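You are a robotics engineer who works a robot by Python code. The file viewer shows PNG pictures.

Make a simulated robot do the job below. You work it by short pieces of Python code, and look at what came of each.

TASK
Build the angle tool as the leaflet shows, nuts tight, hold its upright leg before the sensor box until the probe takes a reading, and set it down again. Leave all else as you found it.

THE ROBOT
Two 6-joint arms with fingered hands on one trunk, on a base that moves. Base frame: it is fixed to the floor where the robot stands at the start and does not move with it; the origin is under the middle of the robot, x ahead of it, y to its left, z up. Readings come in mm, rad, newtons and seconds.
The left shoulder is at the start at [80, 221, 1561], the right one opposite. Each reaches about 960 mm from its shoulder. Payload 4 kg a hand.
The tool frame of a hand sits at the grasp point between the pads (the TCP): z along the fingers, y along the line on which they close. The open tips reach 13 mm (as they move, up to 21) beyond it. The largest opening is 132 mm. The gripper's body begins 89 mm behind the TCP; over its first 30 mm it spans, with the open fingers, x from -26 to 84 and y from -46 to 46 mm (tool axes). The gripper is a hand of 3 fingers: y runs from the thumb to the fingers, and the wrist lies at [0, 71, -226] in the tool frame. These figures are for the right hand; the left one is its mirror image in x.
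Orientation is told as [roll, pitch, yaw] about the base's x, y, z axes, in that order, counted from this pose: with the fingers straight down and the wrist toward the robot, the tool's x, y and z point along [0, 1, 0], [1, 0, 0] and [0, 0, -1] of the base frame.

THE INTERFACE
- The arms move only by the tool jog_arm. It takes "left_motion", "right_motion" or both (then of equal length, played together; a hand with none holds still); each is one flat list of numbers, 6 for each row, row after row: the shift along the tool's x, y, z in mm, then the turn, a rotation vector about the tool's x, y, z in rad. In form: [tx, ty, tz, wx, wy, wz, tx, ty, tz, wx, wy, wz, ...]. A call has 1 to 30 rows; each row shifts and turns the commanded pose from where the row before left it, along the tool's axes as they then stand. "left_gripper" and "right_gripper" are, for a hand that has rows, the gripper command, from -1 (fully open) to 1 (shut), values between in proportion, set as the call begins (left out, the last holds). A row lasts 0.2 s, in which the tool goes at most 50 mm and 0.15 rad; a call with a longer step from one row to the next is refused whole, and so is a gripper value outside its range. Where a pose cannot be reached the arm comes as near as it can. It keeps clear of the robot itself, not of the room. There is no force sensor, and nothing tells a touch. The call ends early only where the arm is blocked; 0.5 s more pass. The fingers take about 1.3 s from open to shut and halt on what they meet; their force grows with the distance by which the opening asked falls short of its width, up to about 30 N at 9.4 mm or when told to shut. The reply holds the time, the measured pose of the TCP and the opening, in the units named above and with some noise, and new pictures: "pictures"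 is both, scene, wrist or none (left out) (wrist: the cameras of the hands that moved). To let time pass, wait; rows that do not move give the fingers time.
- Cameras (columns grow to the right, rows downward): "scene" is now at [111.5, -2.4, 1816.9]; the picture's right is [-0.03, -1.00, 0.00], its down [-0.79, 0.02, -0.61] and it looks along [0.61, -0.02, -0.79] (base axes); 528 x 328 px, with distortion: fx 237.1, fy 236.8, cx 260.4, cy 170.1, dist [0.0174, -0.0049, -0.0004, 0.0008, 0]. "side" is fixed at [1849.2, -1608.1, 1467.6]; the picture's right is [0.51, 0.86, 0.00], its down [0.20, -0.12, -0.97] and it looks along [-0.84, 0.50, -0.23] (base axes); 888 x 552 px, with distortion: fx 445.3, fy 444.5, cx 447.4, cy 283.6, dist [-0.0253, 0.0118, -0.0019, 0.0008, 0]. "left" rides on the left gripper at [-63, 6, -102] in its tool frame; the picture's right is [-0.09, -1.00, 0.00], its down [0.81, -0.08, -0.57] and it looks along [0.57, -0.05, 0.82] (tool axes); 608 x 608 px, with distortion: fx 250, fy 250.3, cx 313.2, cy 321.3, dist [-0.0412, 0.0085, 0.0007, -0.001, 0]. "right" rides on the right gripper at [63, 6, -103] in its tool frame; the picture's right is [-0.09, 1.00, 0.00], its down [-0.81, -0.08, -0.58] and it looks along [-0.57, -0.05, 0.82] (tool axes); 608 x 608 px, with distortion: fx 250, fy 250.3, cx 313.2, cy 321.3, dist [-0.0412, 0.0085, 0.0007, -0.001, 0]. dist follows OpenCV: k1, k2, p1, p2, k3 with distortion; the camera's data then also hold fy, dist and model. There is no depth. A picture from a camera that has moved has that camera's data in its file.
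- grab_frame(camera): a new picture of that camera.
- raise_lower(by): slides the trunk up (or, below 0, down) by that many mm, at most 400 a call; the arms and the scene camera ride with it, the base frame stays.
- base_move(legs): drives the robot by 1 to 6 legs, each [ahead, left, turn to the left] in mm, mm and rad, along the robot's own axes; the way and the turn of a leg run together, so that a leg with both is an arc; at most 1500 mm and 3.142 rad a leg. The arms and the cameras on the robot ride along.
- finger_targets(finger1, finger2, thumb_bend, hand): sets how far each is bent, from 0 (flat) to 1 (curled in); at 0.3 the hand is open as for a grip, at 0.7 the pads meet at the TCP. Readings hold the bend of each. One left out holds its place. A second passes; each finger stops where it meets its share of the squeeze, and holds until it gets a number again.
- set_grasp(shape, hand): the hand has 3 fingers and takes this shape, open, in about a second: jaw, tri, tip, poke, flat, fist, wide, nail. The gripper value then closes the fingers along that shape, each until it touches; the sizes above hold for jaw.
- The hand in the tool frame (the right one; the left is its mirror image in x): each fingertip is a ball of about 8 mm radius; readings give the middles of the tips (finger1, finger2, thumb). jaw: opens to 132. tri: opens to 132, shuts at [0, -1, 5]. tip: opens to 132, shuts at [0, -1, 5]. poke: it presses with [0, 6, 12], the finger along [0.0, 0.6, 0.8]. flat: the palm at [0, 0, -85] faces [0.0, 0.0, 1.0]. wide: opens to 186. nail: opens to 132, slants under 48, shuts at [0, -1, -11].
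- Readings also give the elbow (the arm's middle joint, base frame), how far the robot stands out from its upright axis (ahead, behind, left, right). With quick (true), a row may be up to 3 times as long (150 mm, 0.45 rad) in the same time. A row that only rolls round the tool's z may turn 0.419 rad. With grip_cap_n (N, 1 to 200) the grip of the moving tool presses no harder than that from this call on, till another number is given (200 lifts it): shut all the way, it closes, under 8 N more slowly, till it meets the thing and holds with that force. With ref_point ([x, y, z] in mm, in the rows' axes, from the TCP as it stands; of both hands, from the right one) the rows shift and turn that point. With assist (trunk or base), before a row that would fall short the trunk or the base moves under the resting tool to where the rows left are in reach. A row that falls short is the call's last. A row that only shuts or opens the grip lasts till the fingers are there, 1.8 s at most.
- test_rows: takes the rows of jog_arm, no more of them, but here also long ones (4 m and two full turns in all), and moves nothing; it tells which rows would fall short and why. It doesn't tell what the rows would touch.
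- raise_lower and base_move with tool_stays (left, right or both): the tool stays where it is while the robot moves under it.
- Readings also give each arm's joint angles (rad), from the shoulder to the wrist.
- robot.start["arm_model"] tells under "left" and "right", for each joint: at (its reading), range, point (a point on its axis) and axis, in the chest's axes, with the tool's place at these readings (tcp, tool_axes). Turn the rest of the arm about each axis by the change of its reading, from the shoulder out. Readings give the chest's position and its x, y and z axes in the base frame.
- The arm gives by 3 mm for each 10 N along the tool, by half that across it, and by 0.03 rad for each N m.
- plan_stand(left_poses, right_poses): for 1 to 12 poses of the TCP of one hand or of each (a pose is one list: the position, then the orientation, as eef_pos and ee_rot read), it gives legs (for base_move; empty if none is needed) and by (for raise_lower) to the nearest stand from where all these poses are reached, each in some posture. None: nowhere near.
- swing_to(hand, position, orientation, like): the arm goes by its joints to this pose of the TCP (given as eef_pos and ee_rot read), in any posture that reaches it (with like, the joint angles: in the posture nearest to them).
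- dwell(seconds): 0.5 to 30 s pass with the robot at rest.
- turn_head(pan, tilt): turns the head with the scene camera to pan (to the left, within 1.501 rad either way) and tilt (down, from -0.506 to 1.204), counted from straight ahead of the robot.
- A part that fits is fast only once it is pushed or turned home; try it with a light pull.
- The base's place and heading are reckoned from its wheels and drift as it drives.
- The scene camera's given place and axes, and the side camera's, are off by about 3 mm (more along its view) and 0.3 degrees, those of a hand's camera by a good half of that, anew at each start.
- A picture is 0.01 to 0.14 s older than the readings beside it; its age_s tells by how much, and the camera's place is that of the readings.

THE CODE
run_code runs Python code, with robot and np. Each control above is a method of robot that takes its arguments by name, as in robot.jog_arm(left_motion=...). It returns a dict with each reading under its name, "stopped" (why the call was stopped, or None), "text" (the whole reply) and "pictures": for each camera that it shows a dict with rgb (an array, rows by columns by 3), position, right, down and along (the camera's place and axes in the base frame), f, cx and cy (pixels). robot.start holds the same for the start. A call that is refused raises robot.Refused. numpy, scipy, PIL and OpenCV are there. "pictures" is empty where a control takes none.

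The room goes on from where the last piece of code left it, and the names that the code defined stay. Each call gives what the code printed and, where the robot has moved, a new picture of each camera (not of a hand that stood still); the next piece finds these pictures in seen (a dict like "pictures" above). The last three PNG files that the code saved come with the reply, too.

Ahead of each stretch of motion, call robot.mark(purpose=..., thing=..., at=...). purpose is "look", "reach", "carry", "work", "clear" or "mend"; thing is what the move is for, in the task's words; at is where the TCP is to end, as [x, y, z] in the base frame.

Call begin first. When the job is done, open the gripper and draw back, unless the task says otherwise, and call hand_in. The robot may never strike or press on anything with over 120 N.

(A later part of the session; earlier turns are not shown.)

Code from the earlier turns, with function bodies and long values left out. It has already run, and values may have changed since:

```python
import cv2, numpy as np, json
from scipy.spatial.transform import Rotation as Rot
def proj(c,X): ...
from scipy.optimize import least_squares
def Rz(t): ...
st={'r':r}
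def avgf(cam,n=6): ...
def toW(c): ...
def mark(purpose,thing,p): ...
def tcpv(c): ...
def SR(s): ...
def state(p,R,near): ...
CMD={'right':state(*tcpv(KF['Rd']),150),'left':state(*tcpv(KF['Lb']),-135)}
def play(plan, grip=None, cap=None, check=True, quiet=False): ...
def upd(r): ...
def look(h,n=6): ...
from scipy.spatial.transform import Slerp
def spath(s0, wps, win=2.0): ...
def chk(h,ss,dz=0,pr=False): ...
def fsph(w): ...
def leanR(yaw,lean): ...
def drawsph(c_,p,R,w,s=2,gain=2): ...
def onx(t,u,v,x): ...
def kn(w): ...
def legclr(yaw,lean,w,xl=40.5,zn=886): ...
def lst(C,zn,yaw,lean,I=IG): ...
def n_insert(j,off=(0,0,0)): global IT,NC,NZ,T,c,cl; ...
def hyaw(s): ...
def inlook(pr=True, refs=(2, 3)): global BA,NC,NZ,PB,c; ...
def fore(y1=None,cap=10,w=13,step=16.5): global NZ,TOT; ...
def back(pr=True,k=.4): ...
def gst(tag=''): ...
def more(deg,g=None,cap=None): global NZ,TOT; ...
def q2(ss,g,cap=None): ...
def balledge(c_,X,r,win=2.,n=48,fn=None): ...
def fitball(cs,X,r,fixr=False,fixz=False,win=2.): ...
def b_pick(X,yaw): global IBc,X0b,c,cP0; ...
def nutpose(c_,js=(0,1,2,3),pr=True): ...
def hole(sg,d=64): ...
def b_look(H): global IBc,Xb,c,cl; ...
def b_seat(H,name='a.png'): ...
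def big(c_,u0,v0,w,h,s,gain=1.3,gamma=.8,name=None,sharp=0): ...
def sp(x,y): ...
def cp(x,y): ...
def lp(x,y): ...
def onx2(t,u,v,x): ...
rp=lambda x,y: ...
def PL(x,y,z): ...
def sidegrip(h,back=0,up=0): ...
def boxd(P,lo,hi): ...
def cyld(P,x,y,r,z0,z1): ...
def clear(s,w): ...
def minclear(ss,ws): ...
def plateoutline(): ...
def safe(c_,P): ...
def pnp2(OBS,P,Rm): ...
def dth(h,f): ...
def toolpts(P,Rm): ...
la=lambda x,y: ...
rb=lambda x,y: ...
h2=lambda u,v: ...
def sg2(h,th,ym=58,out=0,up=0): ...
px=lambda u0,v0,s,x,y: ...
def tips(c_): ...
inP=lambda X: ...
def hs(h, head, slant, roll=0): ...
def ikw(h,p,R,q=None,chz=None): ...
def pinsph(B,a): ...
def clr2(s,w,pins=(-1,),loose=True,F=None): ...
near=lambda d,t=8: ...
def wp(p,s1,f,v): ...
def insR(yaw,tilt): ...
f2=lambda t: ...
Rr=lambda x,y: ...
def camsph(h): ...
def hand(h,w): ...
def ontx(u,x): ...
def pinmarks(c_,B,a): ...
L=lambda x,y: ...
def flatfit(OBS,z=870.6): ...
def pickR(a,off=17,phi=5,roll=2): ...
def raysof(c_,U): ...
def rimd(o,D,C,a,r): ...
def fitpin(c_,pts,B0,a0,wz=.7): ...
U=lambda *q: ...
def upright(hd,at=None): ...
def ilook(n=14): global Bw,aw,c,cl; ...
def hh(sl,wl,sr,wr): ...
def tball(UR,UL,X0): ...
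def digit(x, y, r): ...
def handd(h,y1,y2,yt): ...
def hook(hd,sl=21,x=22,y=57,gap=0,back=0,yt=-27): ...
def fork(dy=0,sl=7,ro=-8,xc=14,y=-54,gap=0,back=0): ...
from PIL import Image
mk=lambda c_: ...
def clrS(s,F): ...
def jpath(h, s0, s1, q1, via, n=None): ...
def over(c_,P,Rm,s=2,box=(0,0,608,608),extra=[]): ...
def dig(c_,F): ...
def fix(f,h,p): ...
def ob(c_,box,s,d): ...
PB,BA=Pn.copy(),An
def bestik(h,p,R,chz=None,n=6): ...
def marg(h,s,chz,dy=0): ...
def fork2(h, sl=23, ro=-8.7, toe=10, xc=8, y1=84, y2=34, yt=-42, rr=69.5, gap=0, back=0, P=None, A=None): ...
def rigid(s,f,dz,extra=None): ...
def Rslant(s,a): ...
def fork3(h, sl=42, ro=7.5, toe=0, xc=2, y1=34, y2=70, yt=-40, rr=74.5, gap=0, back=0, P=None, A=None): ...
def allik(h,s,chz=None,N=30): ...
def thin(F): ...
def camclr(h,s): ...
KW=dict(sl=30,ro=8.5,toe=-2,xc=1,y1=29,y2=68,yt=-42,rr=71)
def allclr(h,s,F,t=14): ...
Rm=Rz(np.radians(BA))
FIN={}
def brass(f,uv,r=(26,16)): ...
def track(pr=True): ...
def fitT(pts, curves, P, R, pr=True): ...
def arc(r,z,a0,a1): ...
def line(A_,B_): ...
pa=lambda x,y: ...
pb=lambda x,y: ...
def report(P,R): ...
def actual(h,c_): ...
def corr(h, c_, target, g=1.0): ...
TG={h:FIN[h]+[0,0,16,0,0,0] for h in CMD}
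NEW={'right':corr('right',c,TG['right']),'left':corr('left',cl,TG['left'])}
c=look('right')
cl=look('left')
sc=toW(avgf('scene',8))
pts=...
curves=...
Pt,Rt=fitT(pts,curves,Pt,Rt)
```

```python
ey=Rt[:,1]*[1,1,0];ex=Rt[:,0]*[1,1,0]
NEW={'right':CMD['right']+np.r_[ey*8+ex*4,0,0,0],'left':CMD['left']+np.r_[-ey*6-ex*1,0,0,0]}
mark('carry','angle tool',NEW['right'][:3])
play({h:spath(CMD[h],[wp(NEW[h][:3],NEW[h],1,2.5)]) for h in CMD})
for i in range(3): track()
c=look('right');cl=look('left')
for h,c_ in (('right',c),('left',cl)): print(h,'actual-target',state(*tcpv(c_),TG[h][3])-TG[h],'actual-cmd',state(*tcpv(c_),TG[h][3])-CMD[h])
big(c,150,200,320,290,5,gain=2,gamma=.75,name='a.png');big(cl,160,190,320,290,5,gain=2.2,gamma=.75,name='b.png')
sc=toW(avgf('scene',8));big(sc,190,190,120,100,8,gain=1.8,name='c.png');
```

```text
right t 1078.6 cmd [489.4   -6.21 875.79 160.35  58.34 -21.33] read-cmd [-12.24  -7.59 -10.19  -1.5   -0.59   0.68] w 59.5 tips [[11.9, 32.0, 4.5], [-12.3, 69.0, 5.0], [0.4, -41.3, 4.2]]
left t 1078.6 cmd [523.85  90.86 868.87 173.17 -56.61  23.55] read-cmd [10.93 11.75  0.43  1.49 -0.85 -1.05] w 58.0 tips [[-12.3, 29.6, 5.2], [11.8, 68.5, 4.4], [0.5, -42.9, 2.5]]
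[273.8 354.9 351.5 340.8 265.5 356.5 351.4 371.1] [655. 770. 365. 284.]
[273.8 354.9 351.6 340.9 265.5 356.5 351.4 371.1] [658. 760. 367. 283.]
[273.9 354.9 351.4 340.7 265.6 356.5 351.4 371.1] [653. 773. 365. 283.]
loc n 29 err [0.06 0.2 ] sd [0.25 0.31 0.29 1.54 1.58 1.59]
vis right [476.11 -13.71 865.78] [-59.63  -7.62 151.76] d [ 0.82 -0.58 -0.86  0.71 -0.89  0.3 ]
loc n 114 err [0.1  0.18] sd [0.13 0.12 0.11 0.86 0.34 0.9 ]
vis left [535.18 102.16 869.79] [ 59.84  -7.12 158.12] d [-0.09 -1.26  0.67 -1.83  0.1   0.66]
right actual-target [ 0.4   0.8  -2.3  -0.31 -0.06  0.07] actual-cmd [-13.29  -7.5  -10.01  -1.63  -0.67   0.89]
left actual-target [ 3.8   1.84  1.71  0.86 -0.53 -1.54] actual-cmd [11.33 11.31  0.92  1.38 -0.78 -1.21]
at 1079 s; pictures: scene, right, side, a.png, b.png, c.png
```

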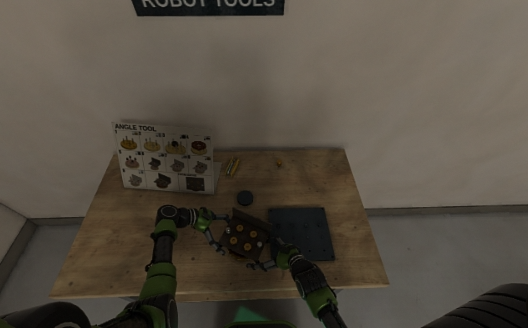

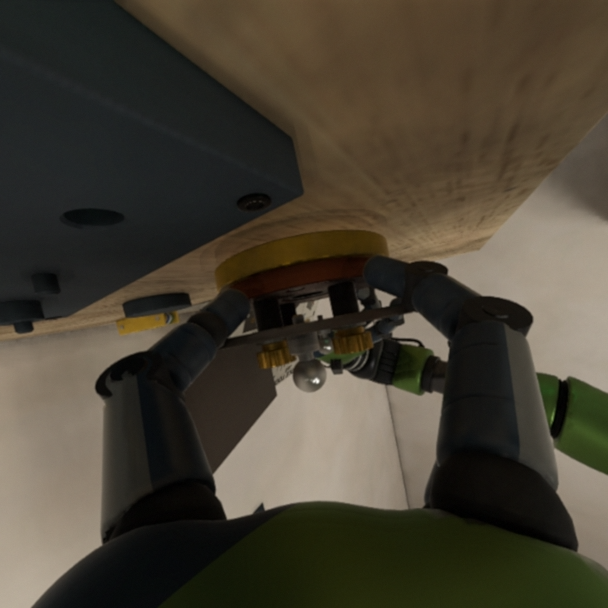

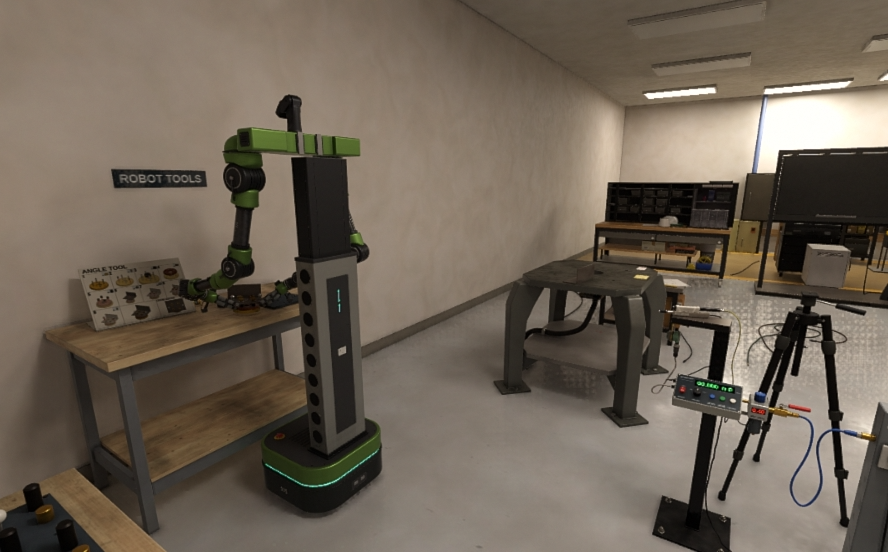

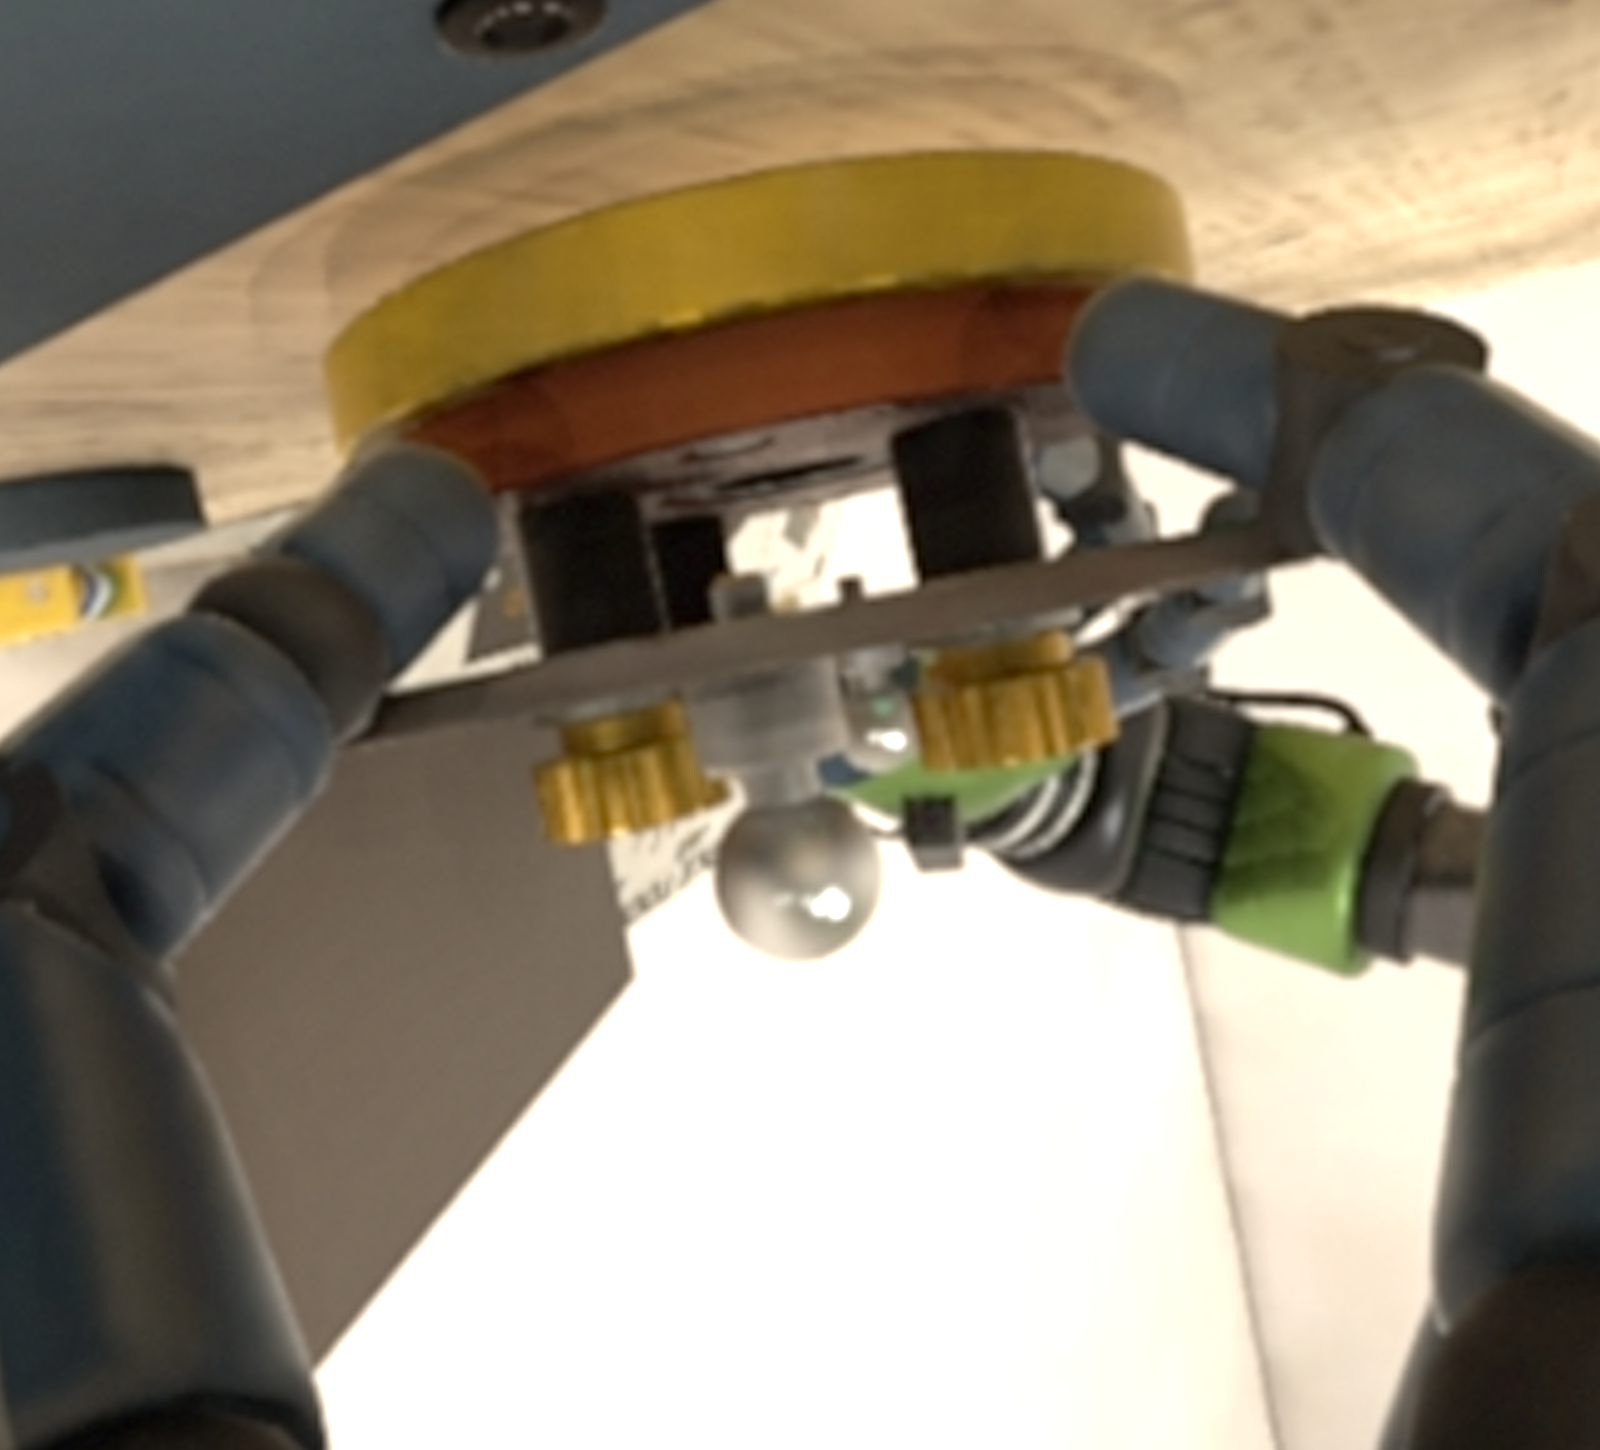

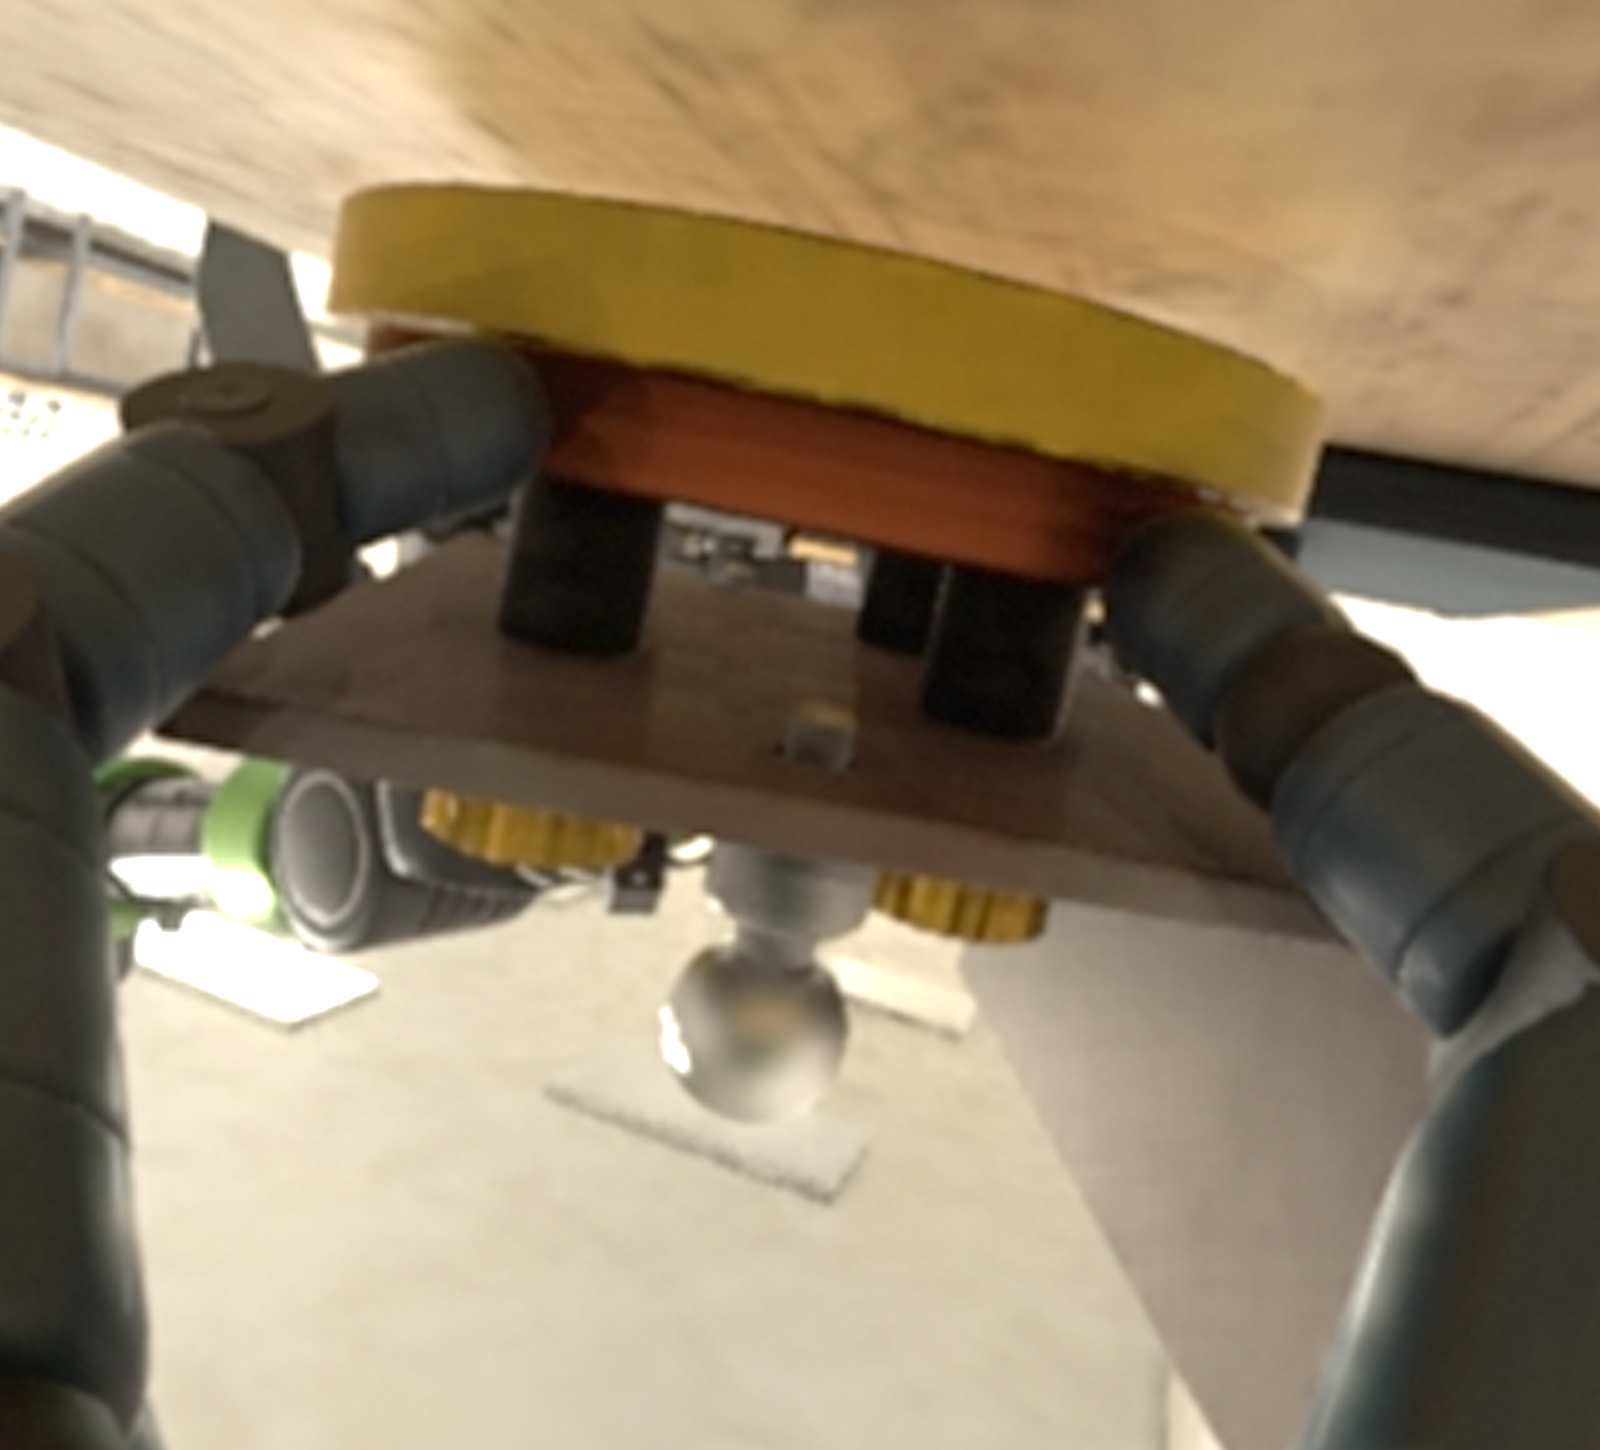

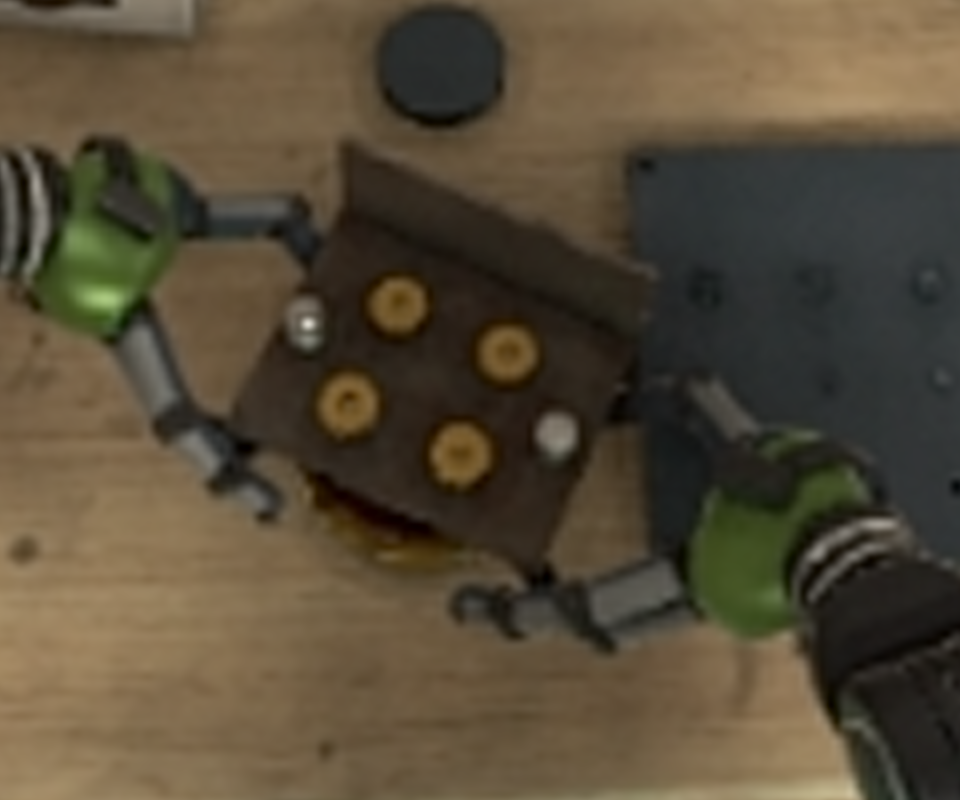

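```python
pts=[(c,(0,-63.7,22.6),pa(799,877)),(c,(66.5,79.6,70),pa(635,975)),(cl,(0,63.7,22.6),pb(753,1030)),(cl,(66.5,-79.6,70),pb(960,970))]
curves=[(c,line((66.5,-79.6,70),(66.5,79.6,70)),[pa(318,1365),pa(470,1178)]),(cl,line((66.5,-79.6,70),(66.5,79.6,70)),[pb(1040,1115),pb(1220,1440)]),
 (c,line((-53.6,-79.6,0),(66.5,-79.6,0)),[pa(380,738),pa(1260,568)]),(cl,line((-53.6,79.6,0),(66.5,79.6,0)),[pb(170,738),pb(1310,940)]),
 (c,arc(64.2,-50.2,-170,-10),[pa(960,149),pa(1100,162),pa(700,185),pa(450,272)]),(cl,arc(64.2,-50.2,10,170),[pb(460,184),pb(800,228),pb(1100,302),pb(1280,374)])]
Pt,Rt=fitT(pts,curves,Pt,Rt);report(Pt,Rt)
def links(P,R):
  for h,c_ in (('right',c),('left',cl)):
    p,Rh=tcpv(c_);F=handd(h,*[t[1] for t in st['r'][h+'_fingertips']]);Q=(p+F[:,:3]@Rh.T-P)@R+[0,0,870.7]
    print(h,'finger',Q[[0,3,6,10,13]].round(0).tolist(),'\n    thumb',Q[[42,45,48,52,55]].round(0).tolist(),'\n    upper',Q[[21,27,34]].round(0).tolist())
links(Pt,Rt)
```

```text
plate [515.88  47.61 883.73] ypr [-24.88   0.65   4.09] res [-0.3 -0.8  0.4  0.1  0.3 -0.7 -0.1  0.5 -0.   0.2  0.2  0.1 -0.6 -0.8  1.2  0.2 -0.1  1.2  0.1  1.6  0.3 -0.2 -0.1  0.7]
base lowest 828.8 at 280.59999999999997 highest 838.1
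right tips in tool [[-44.7, -72.7, 848.4], [-78.2, -56.3, 872.3], [29.4, -71.4, 849.5]]
left tips in tool [[-37.6, 54.1, 842.2], [-73.2, 42.7, 868.6], [36.0, 54.2, 846.4]]
right finger [[-45.0, -72.0, 848.0], [-51.0, -79.0, 854.0], [-58.0, -85.0, 859.0], [-62.0, -98.0, 868.0], [-65.0, -110.0, 877.0]] 
    thumb [[29.0, -70.0, 849.0], [35.0, -78.0, 854.0], [40.0, -86.0, 858.0], [43.0, -98.0, 866.0], [45.0, -110.0, 874.0]] 
    upper [[-78.0, -56.0, 872.0], [-81.0, -72.0, 883.0], [-78.0, -95.0, 898.0]]
left finger [[-38.0, 54.0, 843.0], [-45.0, 61.0, 847.0], [-51.0, 68.0, 851.0], [-55.0, 82.0, 859.0], [-60.0, 95.0, 866.0]] 
    thumb [[36.0, 52.0, 845.0], [41.0, 60.0, 848.0], [46.0, 68.0, 851.0], [48.0, 82.0, 857.0], [51.0, 95.0, 864.0]] 
    upper [[-73.0, 42.0, 869.0], [-76.0, 59.0, 877.0], [-73.0, 84.0, 889.0]]
at 1079 s; pictures: none, as the robot has not moved
```

```python
Pg=np.array([512.5,46.5,870.7]);Ag=-25.
END={'right':fork3('right',gap=2.8,back=5,P=Pg,A=Ag,**KW)[0],'left':fork3('left',gap=2.4,back=1,P=Pg,A=Ag,**KW)[0]}
M1={'right':CMD['right']+np.r_[-ey*3-ex*2,0,0,0]+[0,0,-1,0,0,0],'left':CMD['left']+np.r_[ey*4+ex*1,0,0,0]+[0,0,-9,0,0,0]}
M2={'right':M1['right']+np.r_[-ey*2,0,0,0]+[0,0,-8,0,0,0],'left':M1['left']+np.r_[ey*3,0,0,0]+[0,0,-7,0,0,0]}
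def keys(ss,ns):
    out=[]
    for a,b,n in zip(ss[:-1],ss[1:],ns):
        sl=Slerp([0,1],Rot.from_matrix([SR(a),SR(b)]))
        out+=[state(a[:3]+(b[:3]-a[:3])*t,sl(t).as_matrix(),a[3]) for t in np.arange(1,n+1)/n]
    return out
PP={h:keys([CMD[h],M1[h],M2[h],END[h]],[3,3,3]) for h in CMD}
for h in CMD: print(h,CMD[h],M1[h],M2[h],END[h],chk(h,PP[h]))
mark('mend','angle tool',END['right'][:3])
play(PP)
c=look('right');cl=look('left')
for h,c_ in (('right',c),('left',cl)): print(h,'actual-cmd',state(*tcpv(c_),TG[h][3])-CMD[h])
Image.fromarray(over(c,Pg,Rz(np.radians(Ag)),5,(150,200,320,290))).save('a.png');Image.fromarray(over(cl,Pg,Rz(np.radians(Ag)),5,(160,190,320,290))).save('b.png')
sc=toW(avgf('scene',8));big(sc,190,190,120,100,8,gain=1.8,name='c.png');
```

```text
right [489.4   -6.21 875.79 160.35  58.34 -21.33] [486.33  -8.09 874.79 160.35  58.34 -21.33] [485.49  -9.91 866.79 160.35  58.34 -21.33] [484.75 -15.74 854.19 159.52  57.9  -19.78] 0.04735450166838995
left [523.85  90.86 868.87 173.17 -56.61  23.55] [526.43  94.07 859.87 173.17 -56.61  23.55] [527.69  96.79 852.87 173.17 -56.61  23.55] [540.77 104.68 852.59 174.21 -57.06  23.15] 0.04921382450902068
right t 1081.0 cmd [484.75 -15.74 854.19 159.52  57.9  -19.78] read-cmd [ 2.48  0.58 -0.29 -0.1   0.22 -0.08] w 57.1 tips [[12.3, 30.1, 5.1], [-12.3, 69.0, 5.0], [0.4, -41.3, 4.2]]
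left t 1081.0 cmd [540.77 104.68 852.59 174.21 -57.06  23.15] read-cmd [ 0.75  0.07 -0.69  0.77 -1.53  0.16] w 52.5 tips [[-11.5, 27.8, 6.0], [11.8, 68.5, 4.4], [-0.2, -39.3, 5.7]]
loc n 8 err [0.11 0.18] sd [0.27 0.59 0.36 1.96 2.38 2.05]
vis right [485.87 -16.37 854.22] [-59.83  -7.42 152.42] d [ 0.91 -0.22 -0.26  0.62 -0.4   0.22]
loc n 42 err [0.27 0.39] sd [0.2  0.28 0.15 1.93 1.04 2.18]
vis left [540.73 103.96 852.9 ] [ 61.1   -7.39 157.41] d [-0.88 -1.58  1.68 -1.28  0.03  0.68]
right actual-cmd [ 1.12 -0.63  0.04 -0.19  0.06 -0.26]
left actual-cmd [-0.04 -0.72  0.32  0.69 -1.52  0.03]
at 1081 s; pictures: scene, right, left, side, a.png, b.png, c.png
```

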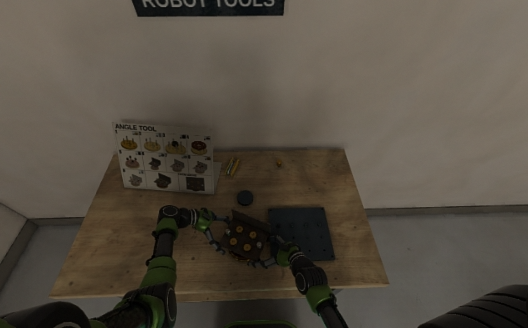

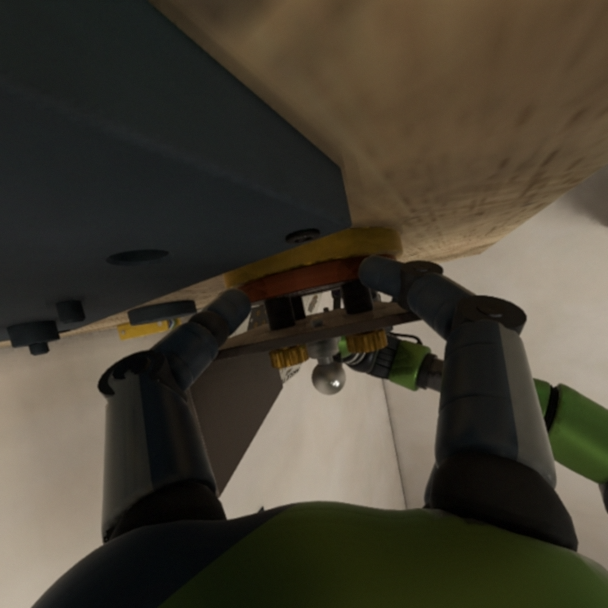

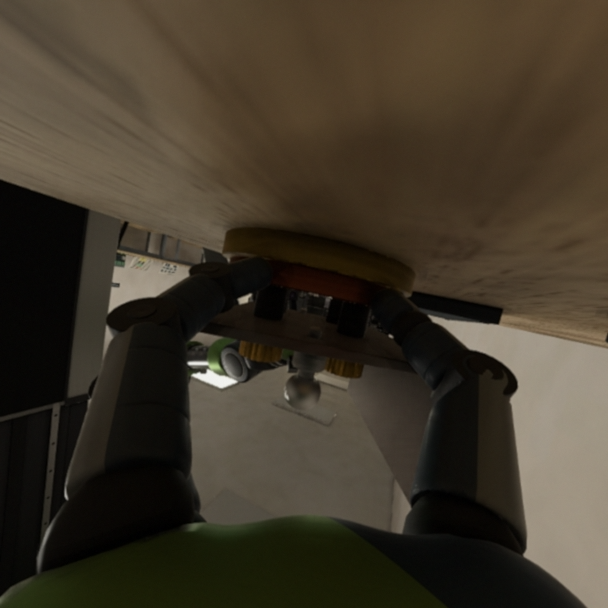

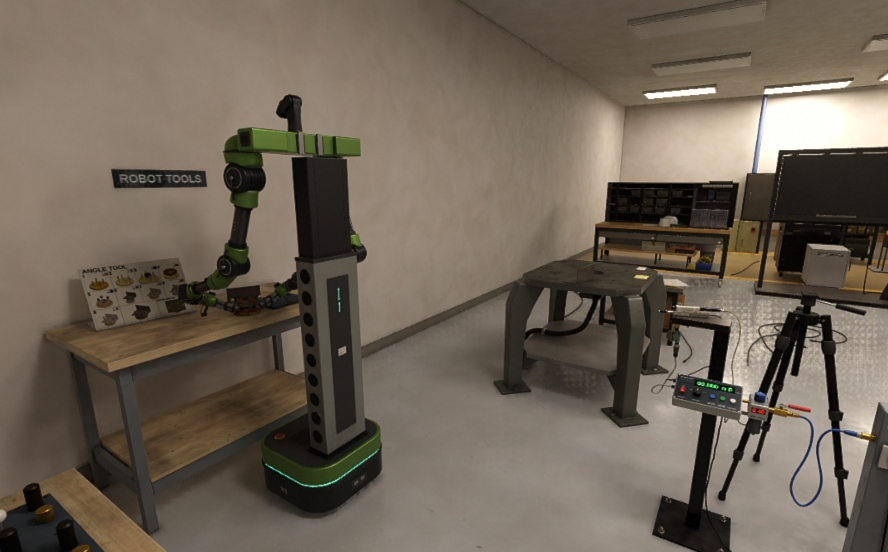

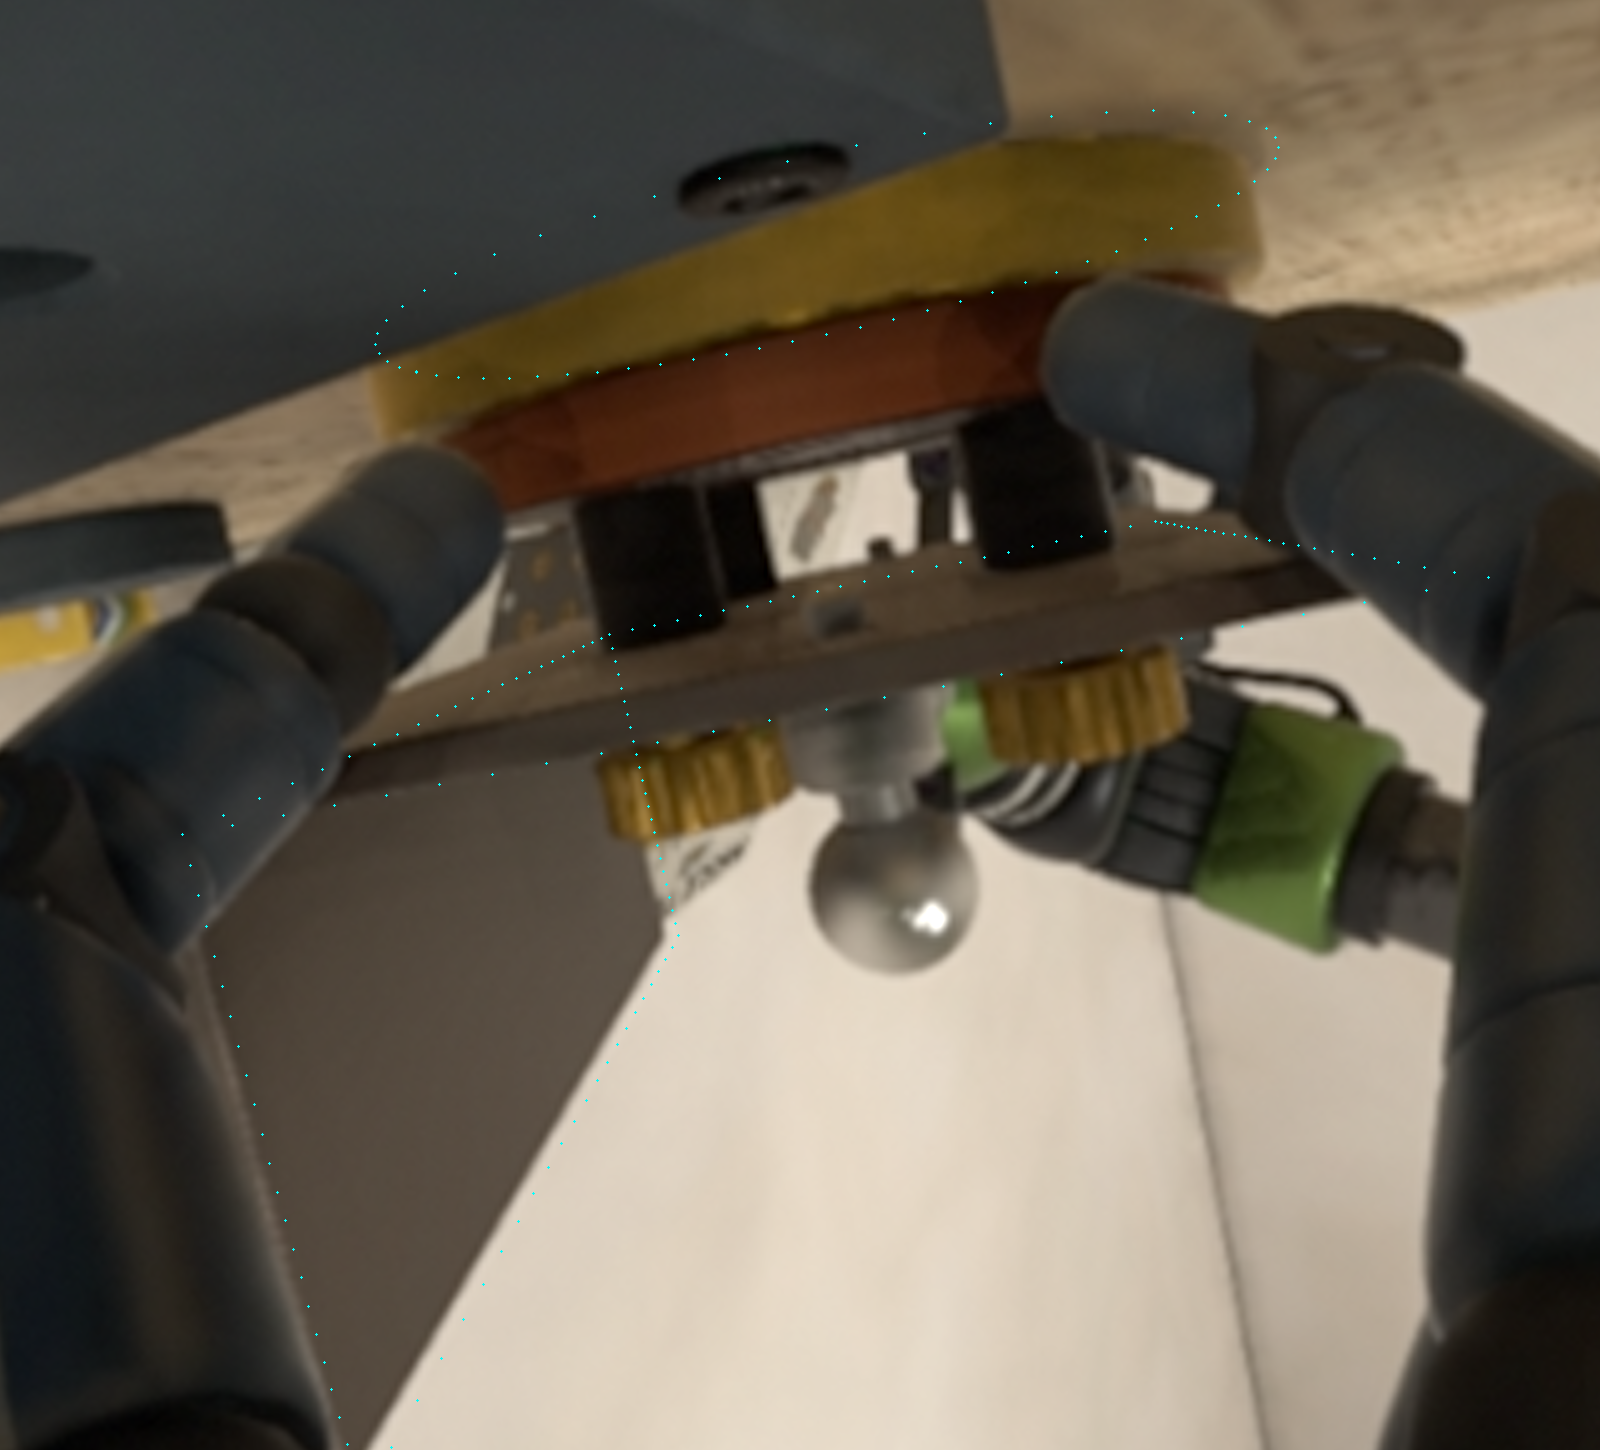

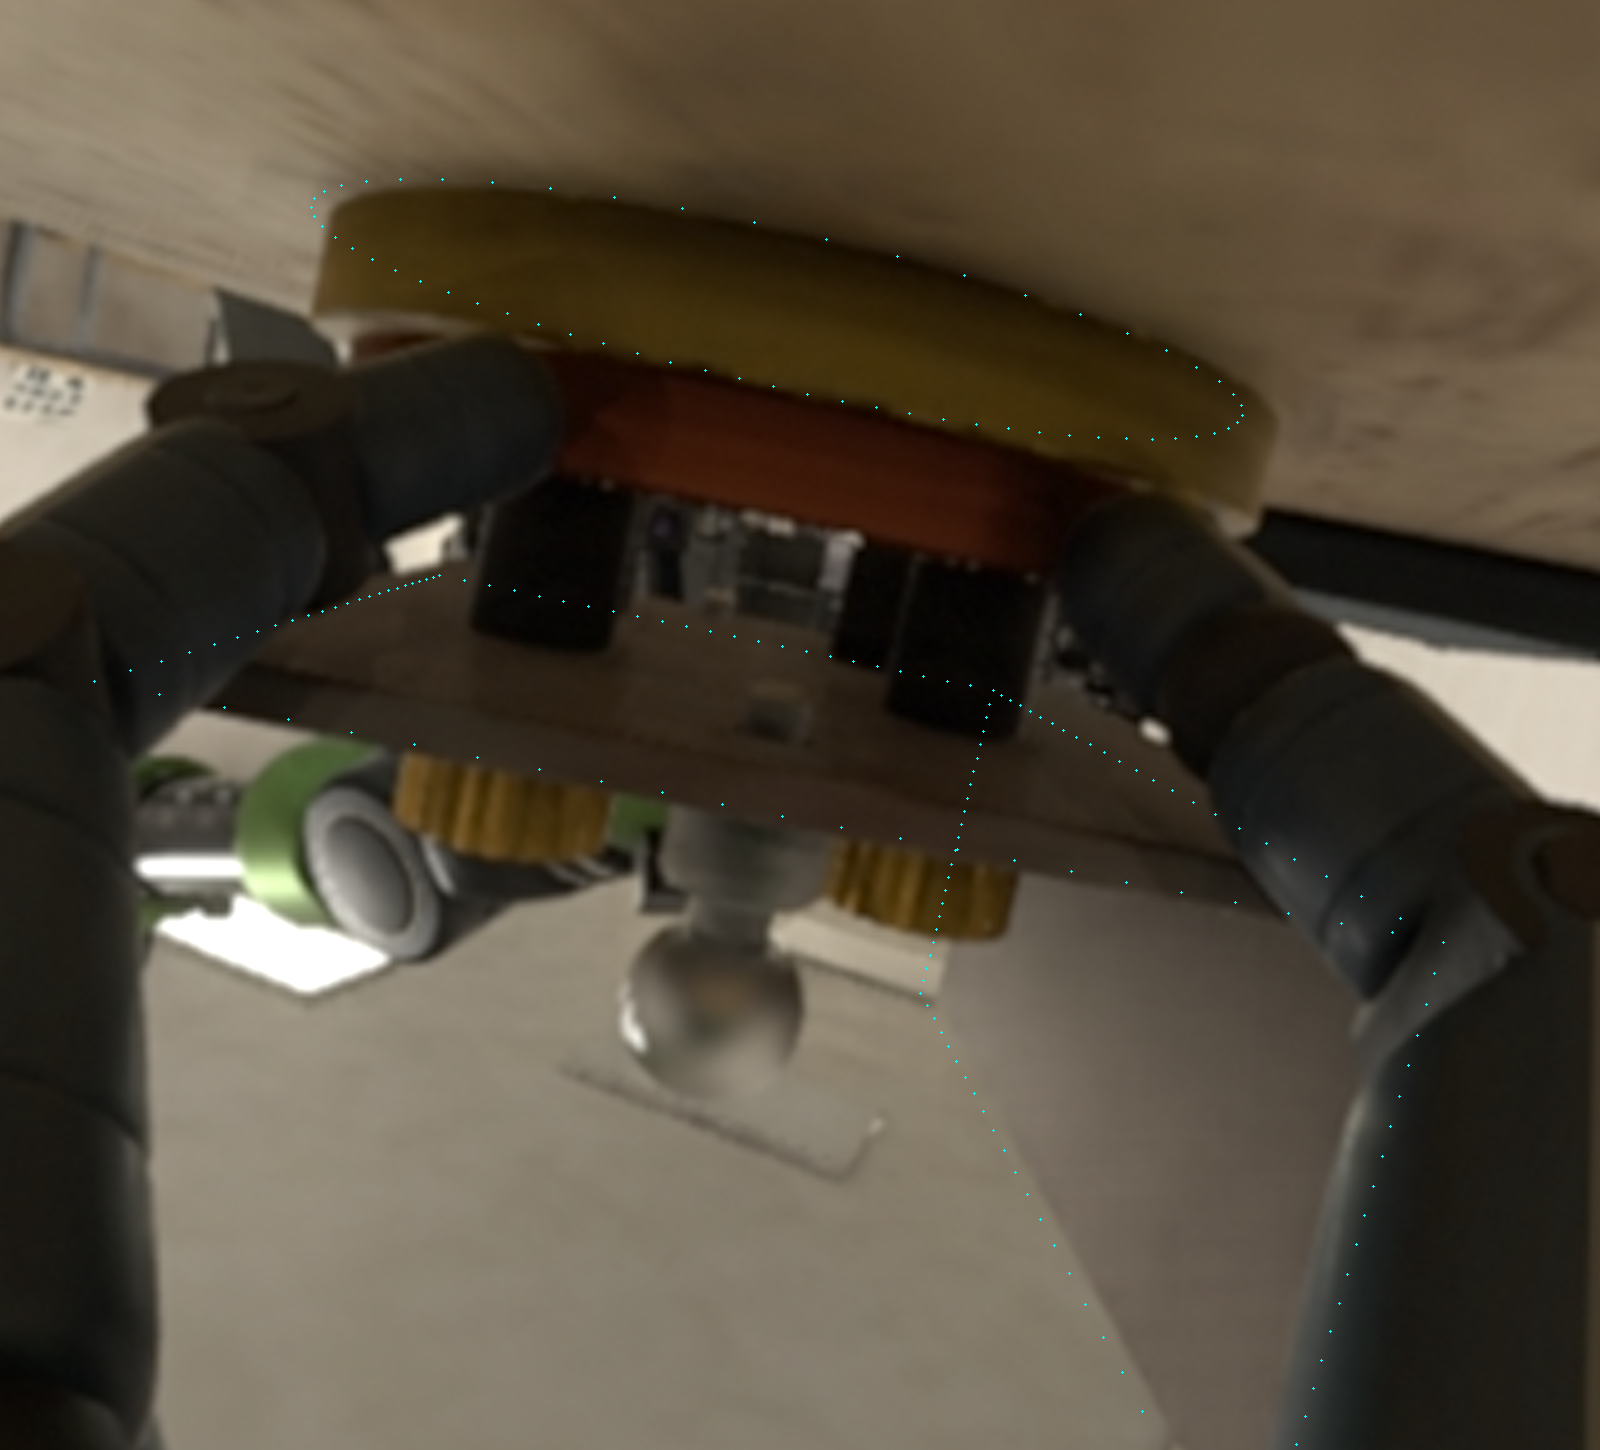

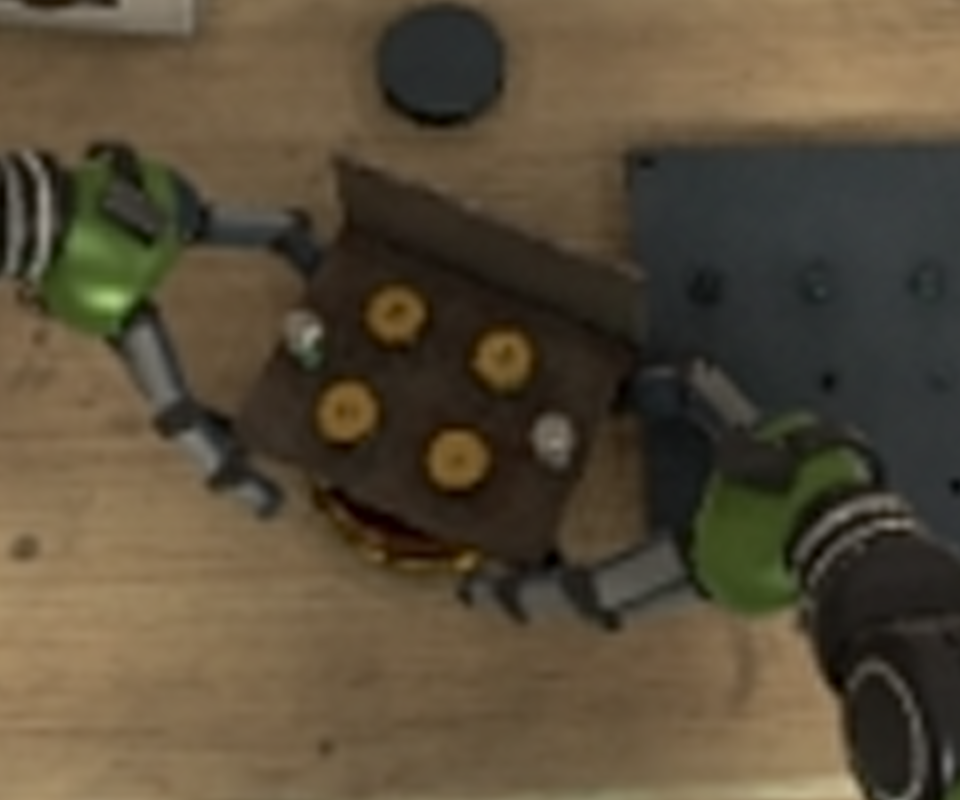

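```python
pts=[(c,(0,-63.7,22.6),pa(893,889)),(c,(66.5,79.6,70),pa(664,937)),(cl,(0,63.7,22.6),pb(711,1012)),(cl,(66.5,-79.6,70),pb(940,1000))]
curves=[(c,line((66.5,-79.6,70),(66.5,79.6,70)),[pa(375,1440),pa(520,1187)]),(cl,line((66.5,-79.6,70),(66.5,79.6,70)),[pb(1040,1185),pb(1160,1410)]),
 (c,line((-53.6,-79.6,0),(66.5,-79.6,0)),[pa(350,798),pa(1340,600)]),(cl,line((-53.6,79.6,0),(66.5,79.6,0)),[pb(220,712),pb(1260,913)]),
 (c,arc(64.2,-50.2,-170,-10),[pa(1100,133),pa(1200,142)]),(cl,arc(64.2,-50.2,10,170),[pb(460,186),pb(800,238),pb(1100,325),pb(1240,383)]),
 (c,line((-64.65*.94,-64.65*.34,-50),(-64.65*.94,-64.65*.34,-38)),[pa(1256,230)]),(cl,line((-64.65*.94,64.65*.34,-50),(-64.65*.94,64.65*.34,-38)),[pb(320,270)]),(cl,line((64.65*.935,64.65*.35,-50),(64.65*.935,64.65*.35,-38)),[pb(1270,470)])]
Pt,Rt=fitT(pts,curves,Pg,Rz(np.radians(Ag)));report(Pt,Rt);links(Pt,Rt)
PB=np.r_[Pt[:2],870.7];BA=np.degrees(np.arctan2(Rt[1,0],Rt[0,0]))
for toe,ro,xc,y1,y2,yt,rr in ((-2,9.5,1,22,63,-32,67.2),(-3,10,2,22,64,-33,67.2),(-4,11,3,22,65,-34,67.2),(-4,10.3,3,23,65,-34,67.2)):
  for sl in (28.5,30):
    s,inf,F=fork3('right',sl,ro,toe,xc,y1,y2,yt,rr,gap=.5);print(sl,toe,ro,inf,near(clrS(s,thin(F)),9),camclr('right',s))
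```

```text
plate [516.89  47.86 870.77] ypr [-25.02  -0.14   0.02] res [-0.4 -1.   0.7 -0.2  0.8 -1.2 -0.7  0.7 -0.3  0.2  0.6 -0.2 -0.1 -0.1  0.5  0.9 -0.4  0.3 -0.5  0.3  0.8 -0.2 -0.2 -0.5  1.3]
base lowest 820.2 at 189.1 highest 820.5
right tips in tool [[-33.9, -70.1, 844.3], [-69.1, -56.2, 870.6], [38.4, -68.1, 845.6]]
left tips in tool [[-32.8, 58.3, 842.9], [-69.9, 46.9, 869.2], [35.2, 56.0, 844.1]]
right finger [[-34.0, -70.0, 845.0], [-41.0, -77.0, 850.0], [-47.0, -84.0, 855.0], [-51.0, -97.0, 863.0], [-55.0, -110.0, 871.0]] 
    thumb [[38.0, -67.0, 846.0], [44.0, -75.0, 849.0], [49.0, -83.0, 853.0], [52.0, -96.0, 860.0], [55.0, -109.0, 867.0]] 
    upper [[-69.0, -56.0, 870.0], [-71.0, -73.0, 880.0], [-68.0, -97.0, 894.0]]
left finger [[-33.0, 59.0, 843.0], [-40.0, 66.0, 848.0], [-47.0, 73.0, 853.0], [-51.0, 86.0, 861.0], [-55.0, 100.0, 869.0]] 
    thumb [[35.0, 57.0, 845.0], [41.0, 64.0, 848.0], [46.0, 72.0, 851.0], [50.0, 85.0, 858.0], [53.0, 98.0, 865.0]] 
    upper [[-70.0, 46.0, 869.0], [-72.0, 63.0, 878.0], [-69.0, 88.0, 892.0]]
28.5 -2 9.5 {'tops': array([ 0.2, -0.2]), 'cx': array([-42.1,  47.2]), 'tips': [[-24.3, -63.0, 844.5], [-61.3, -49.8, 871.3], [30.8, -59.7, 847.1]]} {'plate': -0.4, 'base': -0.2, 'board': -1.4} (np.float64(9.8), np.float64(-1.4))
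30 -2 9.5 {'tops': array([ 0.2, -0.2]), 'cx': array([-42.3,  47.4]), 'tips': [[-24.3, -63.1, 843.8], [-61.3, -49.2, 870.1], [30.8, -59.7, 846.3]]} {'plate': -0.4, 'base': -0.3, 'board': 0.4} (np.float64(12.3), np.float64(0.4))
28.5 -3 10 {'tops': array([ 0.3, -0.3]), 'cx': array([-41. ,  49.4]), 'tips': [[-23.4, -62.7, 844.4], [-61.3, -49.9, 871.6], [32.7, -58.7, 846.4]]} {'plate': -0.3, 'base': -0.3, 'board': -3.3} (np.float64(9.6), np.float64(-3.3))
30 -3 10 {'tops': array([ 0.3, -0.3]), 'cx': array([-41.2,  49.6]), 'tips': [[-23.4, -62.8, 843.7], [-61.3, -49.3, 870.5], [32.7, -58.7, 845.6]]} {'plate': -0.4, 'base': -0.3, 'board': -1.3} (np.float64(12.1), np.float64(-1.3))
28.5 -4 11 {'tops': array([ 0.9, -0.9]), 'cx': array([-39.7,  51.6]), 'tips': [[-22.6, -62.2, 844.5], [-61.2, -49.7, 872.4], [34.5, -57.7, 845.5]]} {'plate': -0.4, 'leg': 8.5, 'base': -0.4, 'board': -4.7} (np.float64(9.4), np.float64(-4.7))
30 -4 11 {'tops': array([ 0.9, -0.9]), 'cx': array([-40.1,  51.9]), 'tips': [[-22.6, -62.2, 843.7], [-61.2, -49.0, 871.2], [34.5, -57.7, 844.6]]} {'plate': -0.5, 'leg': 8.3, 'base': -0.4, 'board': -2.6} (np.float64(11.8), np.float64(-2.6))
28.5 -4 10.3 {'tops': array([ 0.3, -0.3]), 'cx': array([-40.1,  51.9]), 'tips': [[-23.5, -62.5, 844.4], [-61.4, -50.2, 871.7], [34.6, -57.6, 845.8]]} {'plate': -0.2, 'leg': 8.1, 'base': -0.3, 'board': -5.1} (np.float64(9.3), np.float64(-5.1))
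30 -4 10.3 {'tops': array([ 0.2, -0.2]), 'cx': array([-40.5,  52. ]), 'tips': [[-23.4, -62.5, 843.6], [-61.5, -49.5, 870.5], [34.6, -57.6, 845.0]]} {'plate': -0.2, 'leg': 7.9, 'base': -0.3, 'board': -2.9} (np.float64(11.7), np.float64(-2.9))
at 1081 s; pictures: none, as the robot has not moved
```

```python
KW=dict(sl=31,ro=9.3,toe=-1.5,xc=1,y1=21.5,y2=68.5,yt=-32,rr=67.2)
sB=fork3('left',gap=2.2,back=9,**KW)[0];print(sB-CMD['left'])
mark('mend','angle tool',sB[:3])
play({'left':keys([CMD['left'],sB],[2])})
upd(robot.finger_targets(finger1=.62,thumb_bend=.565,hand='left'))
upd(robot.finger_targets(finger1=.62,thumb_bend=.565,hand='right'))
print(st['r']['right_fingertips'],st['r']['left_fingertips'])
c=look('right');cl=look('left')
for h,c_ in (('right',c),('left',cl)): print(h,'actual-cmd',state(*tcpv(c_),TG[h][3])-CMD[h])
Rm=Rz(np.radians(BA));links(PB,Rm)
Image.fromarray(over(c,PB,Rm,5,(150,200,320,290))).save('a.png');Image.fromarray(over(cl,PB,Rm,5,(160,190,320,290))).save('b.png')
```

```text
[ 7.44  7.43  3.8   0.68  0.94 -0.65]
left t 1082.1 cmd [548.21 112.12 856.38 174.88 -56.12  22.51] read-cmd [-0.53  1.7  -1.68  0.28 -0.34  0.24] w 42.5 tips [[-11.8, 29.2, 4.8], [11.8, 68.5, 4.4], [0.0, -27.6, 5.3]]
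[[11.7, 20.9, 4.9], [-12.3, 69.0, 5.0], [-0.5, -32.9, 4.1]] [[-11.9, 21.2, 4.8], [11.8, 68.5, 4.4], [0.0, -32.3, 4.1]]
loc n 8 err [0.11 0.23] sd [0.27 0.58 0.36 1.97 2.39 2.05]
vis right [485.96 -16.42 854.51] [-59.81  -7.43 152.42] d [ 0.83 -0.17 -0.24  0.55 -0.38  0.23]
loc n 124 err [0.1  0.24] sd [0.11 0.12 0.09 0.93 0.32 1.07]
vis left [548.62 111.67 856.81] [ 58.83  -8.15 158.28] d [-0.19 -1.47 -0.49  0.39  1.45 -0.69]
right actual-cmd [ 1.21 -0.68  0.32 -0.2   0.04 -0.25]
left actual-cmd [ 0.4  -0.45  0.43  0.21 -0.16  0.13]
right finger [[-25.0, -70.0, 844.0], [-33.0, -77.0, 849.0], [-40.0, -83.0, 854.0], [-46.0, -97.0, 862.0], [-51.0, -110.0, 871.0]] 
    thumb [[30.0, -67.0, 847.0], [37.0, -74.0, 850.0], [43.0, -82.0, 854.0], [47.0, -95.0, 861.0], [52.0, -108.0, 868.0]] 
    upper [[-69.0, -56.0, 871.0], [-71.0, -73.0, 880.0], [-68.0, -97.0, 894.0]]
left finger [[-23.0, 70.0, 846.0], [-30.0, 77.0, 852.0], [-38.0, 83.0, 857.0], [-43.0, 96.0, 866.0], [-49.0, 109.0, 874.0]] 
    thumb [[32.0, 67.0, 849.0], [39.0, 75.0, 852.0], [45.0, 82.0, 856.0], [49.0, 95.0, 863.0], [54.0, 109.0, 870.0]] 
    upper [[-66.0, 55.0, 873.0], [-68.0, 71.0, 883.0], [-65.0, 96.0, 898.0]]
at 1084 s; pictures: scene, right, left, side, a.png, b.png
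```

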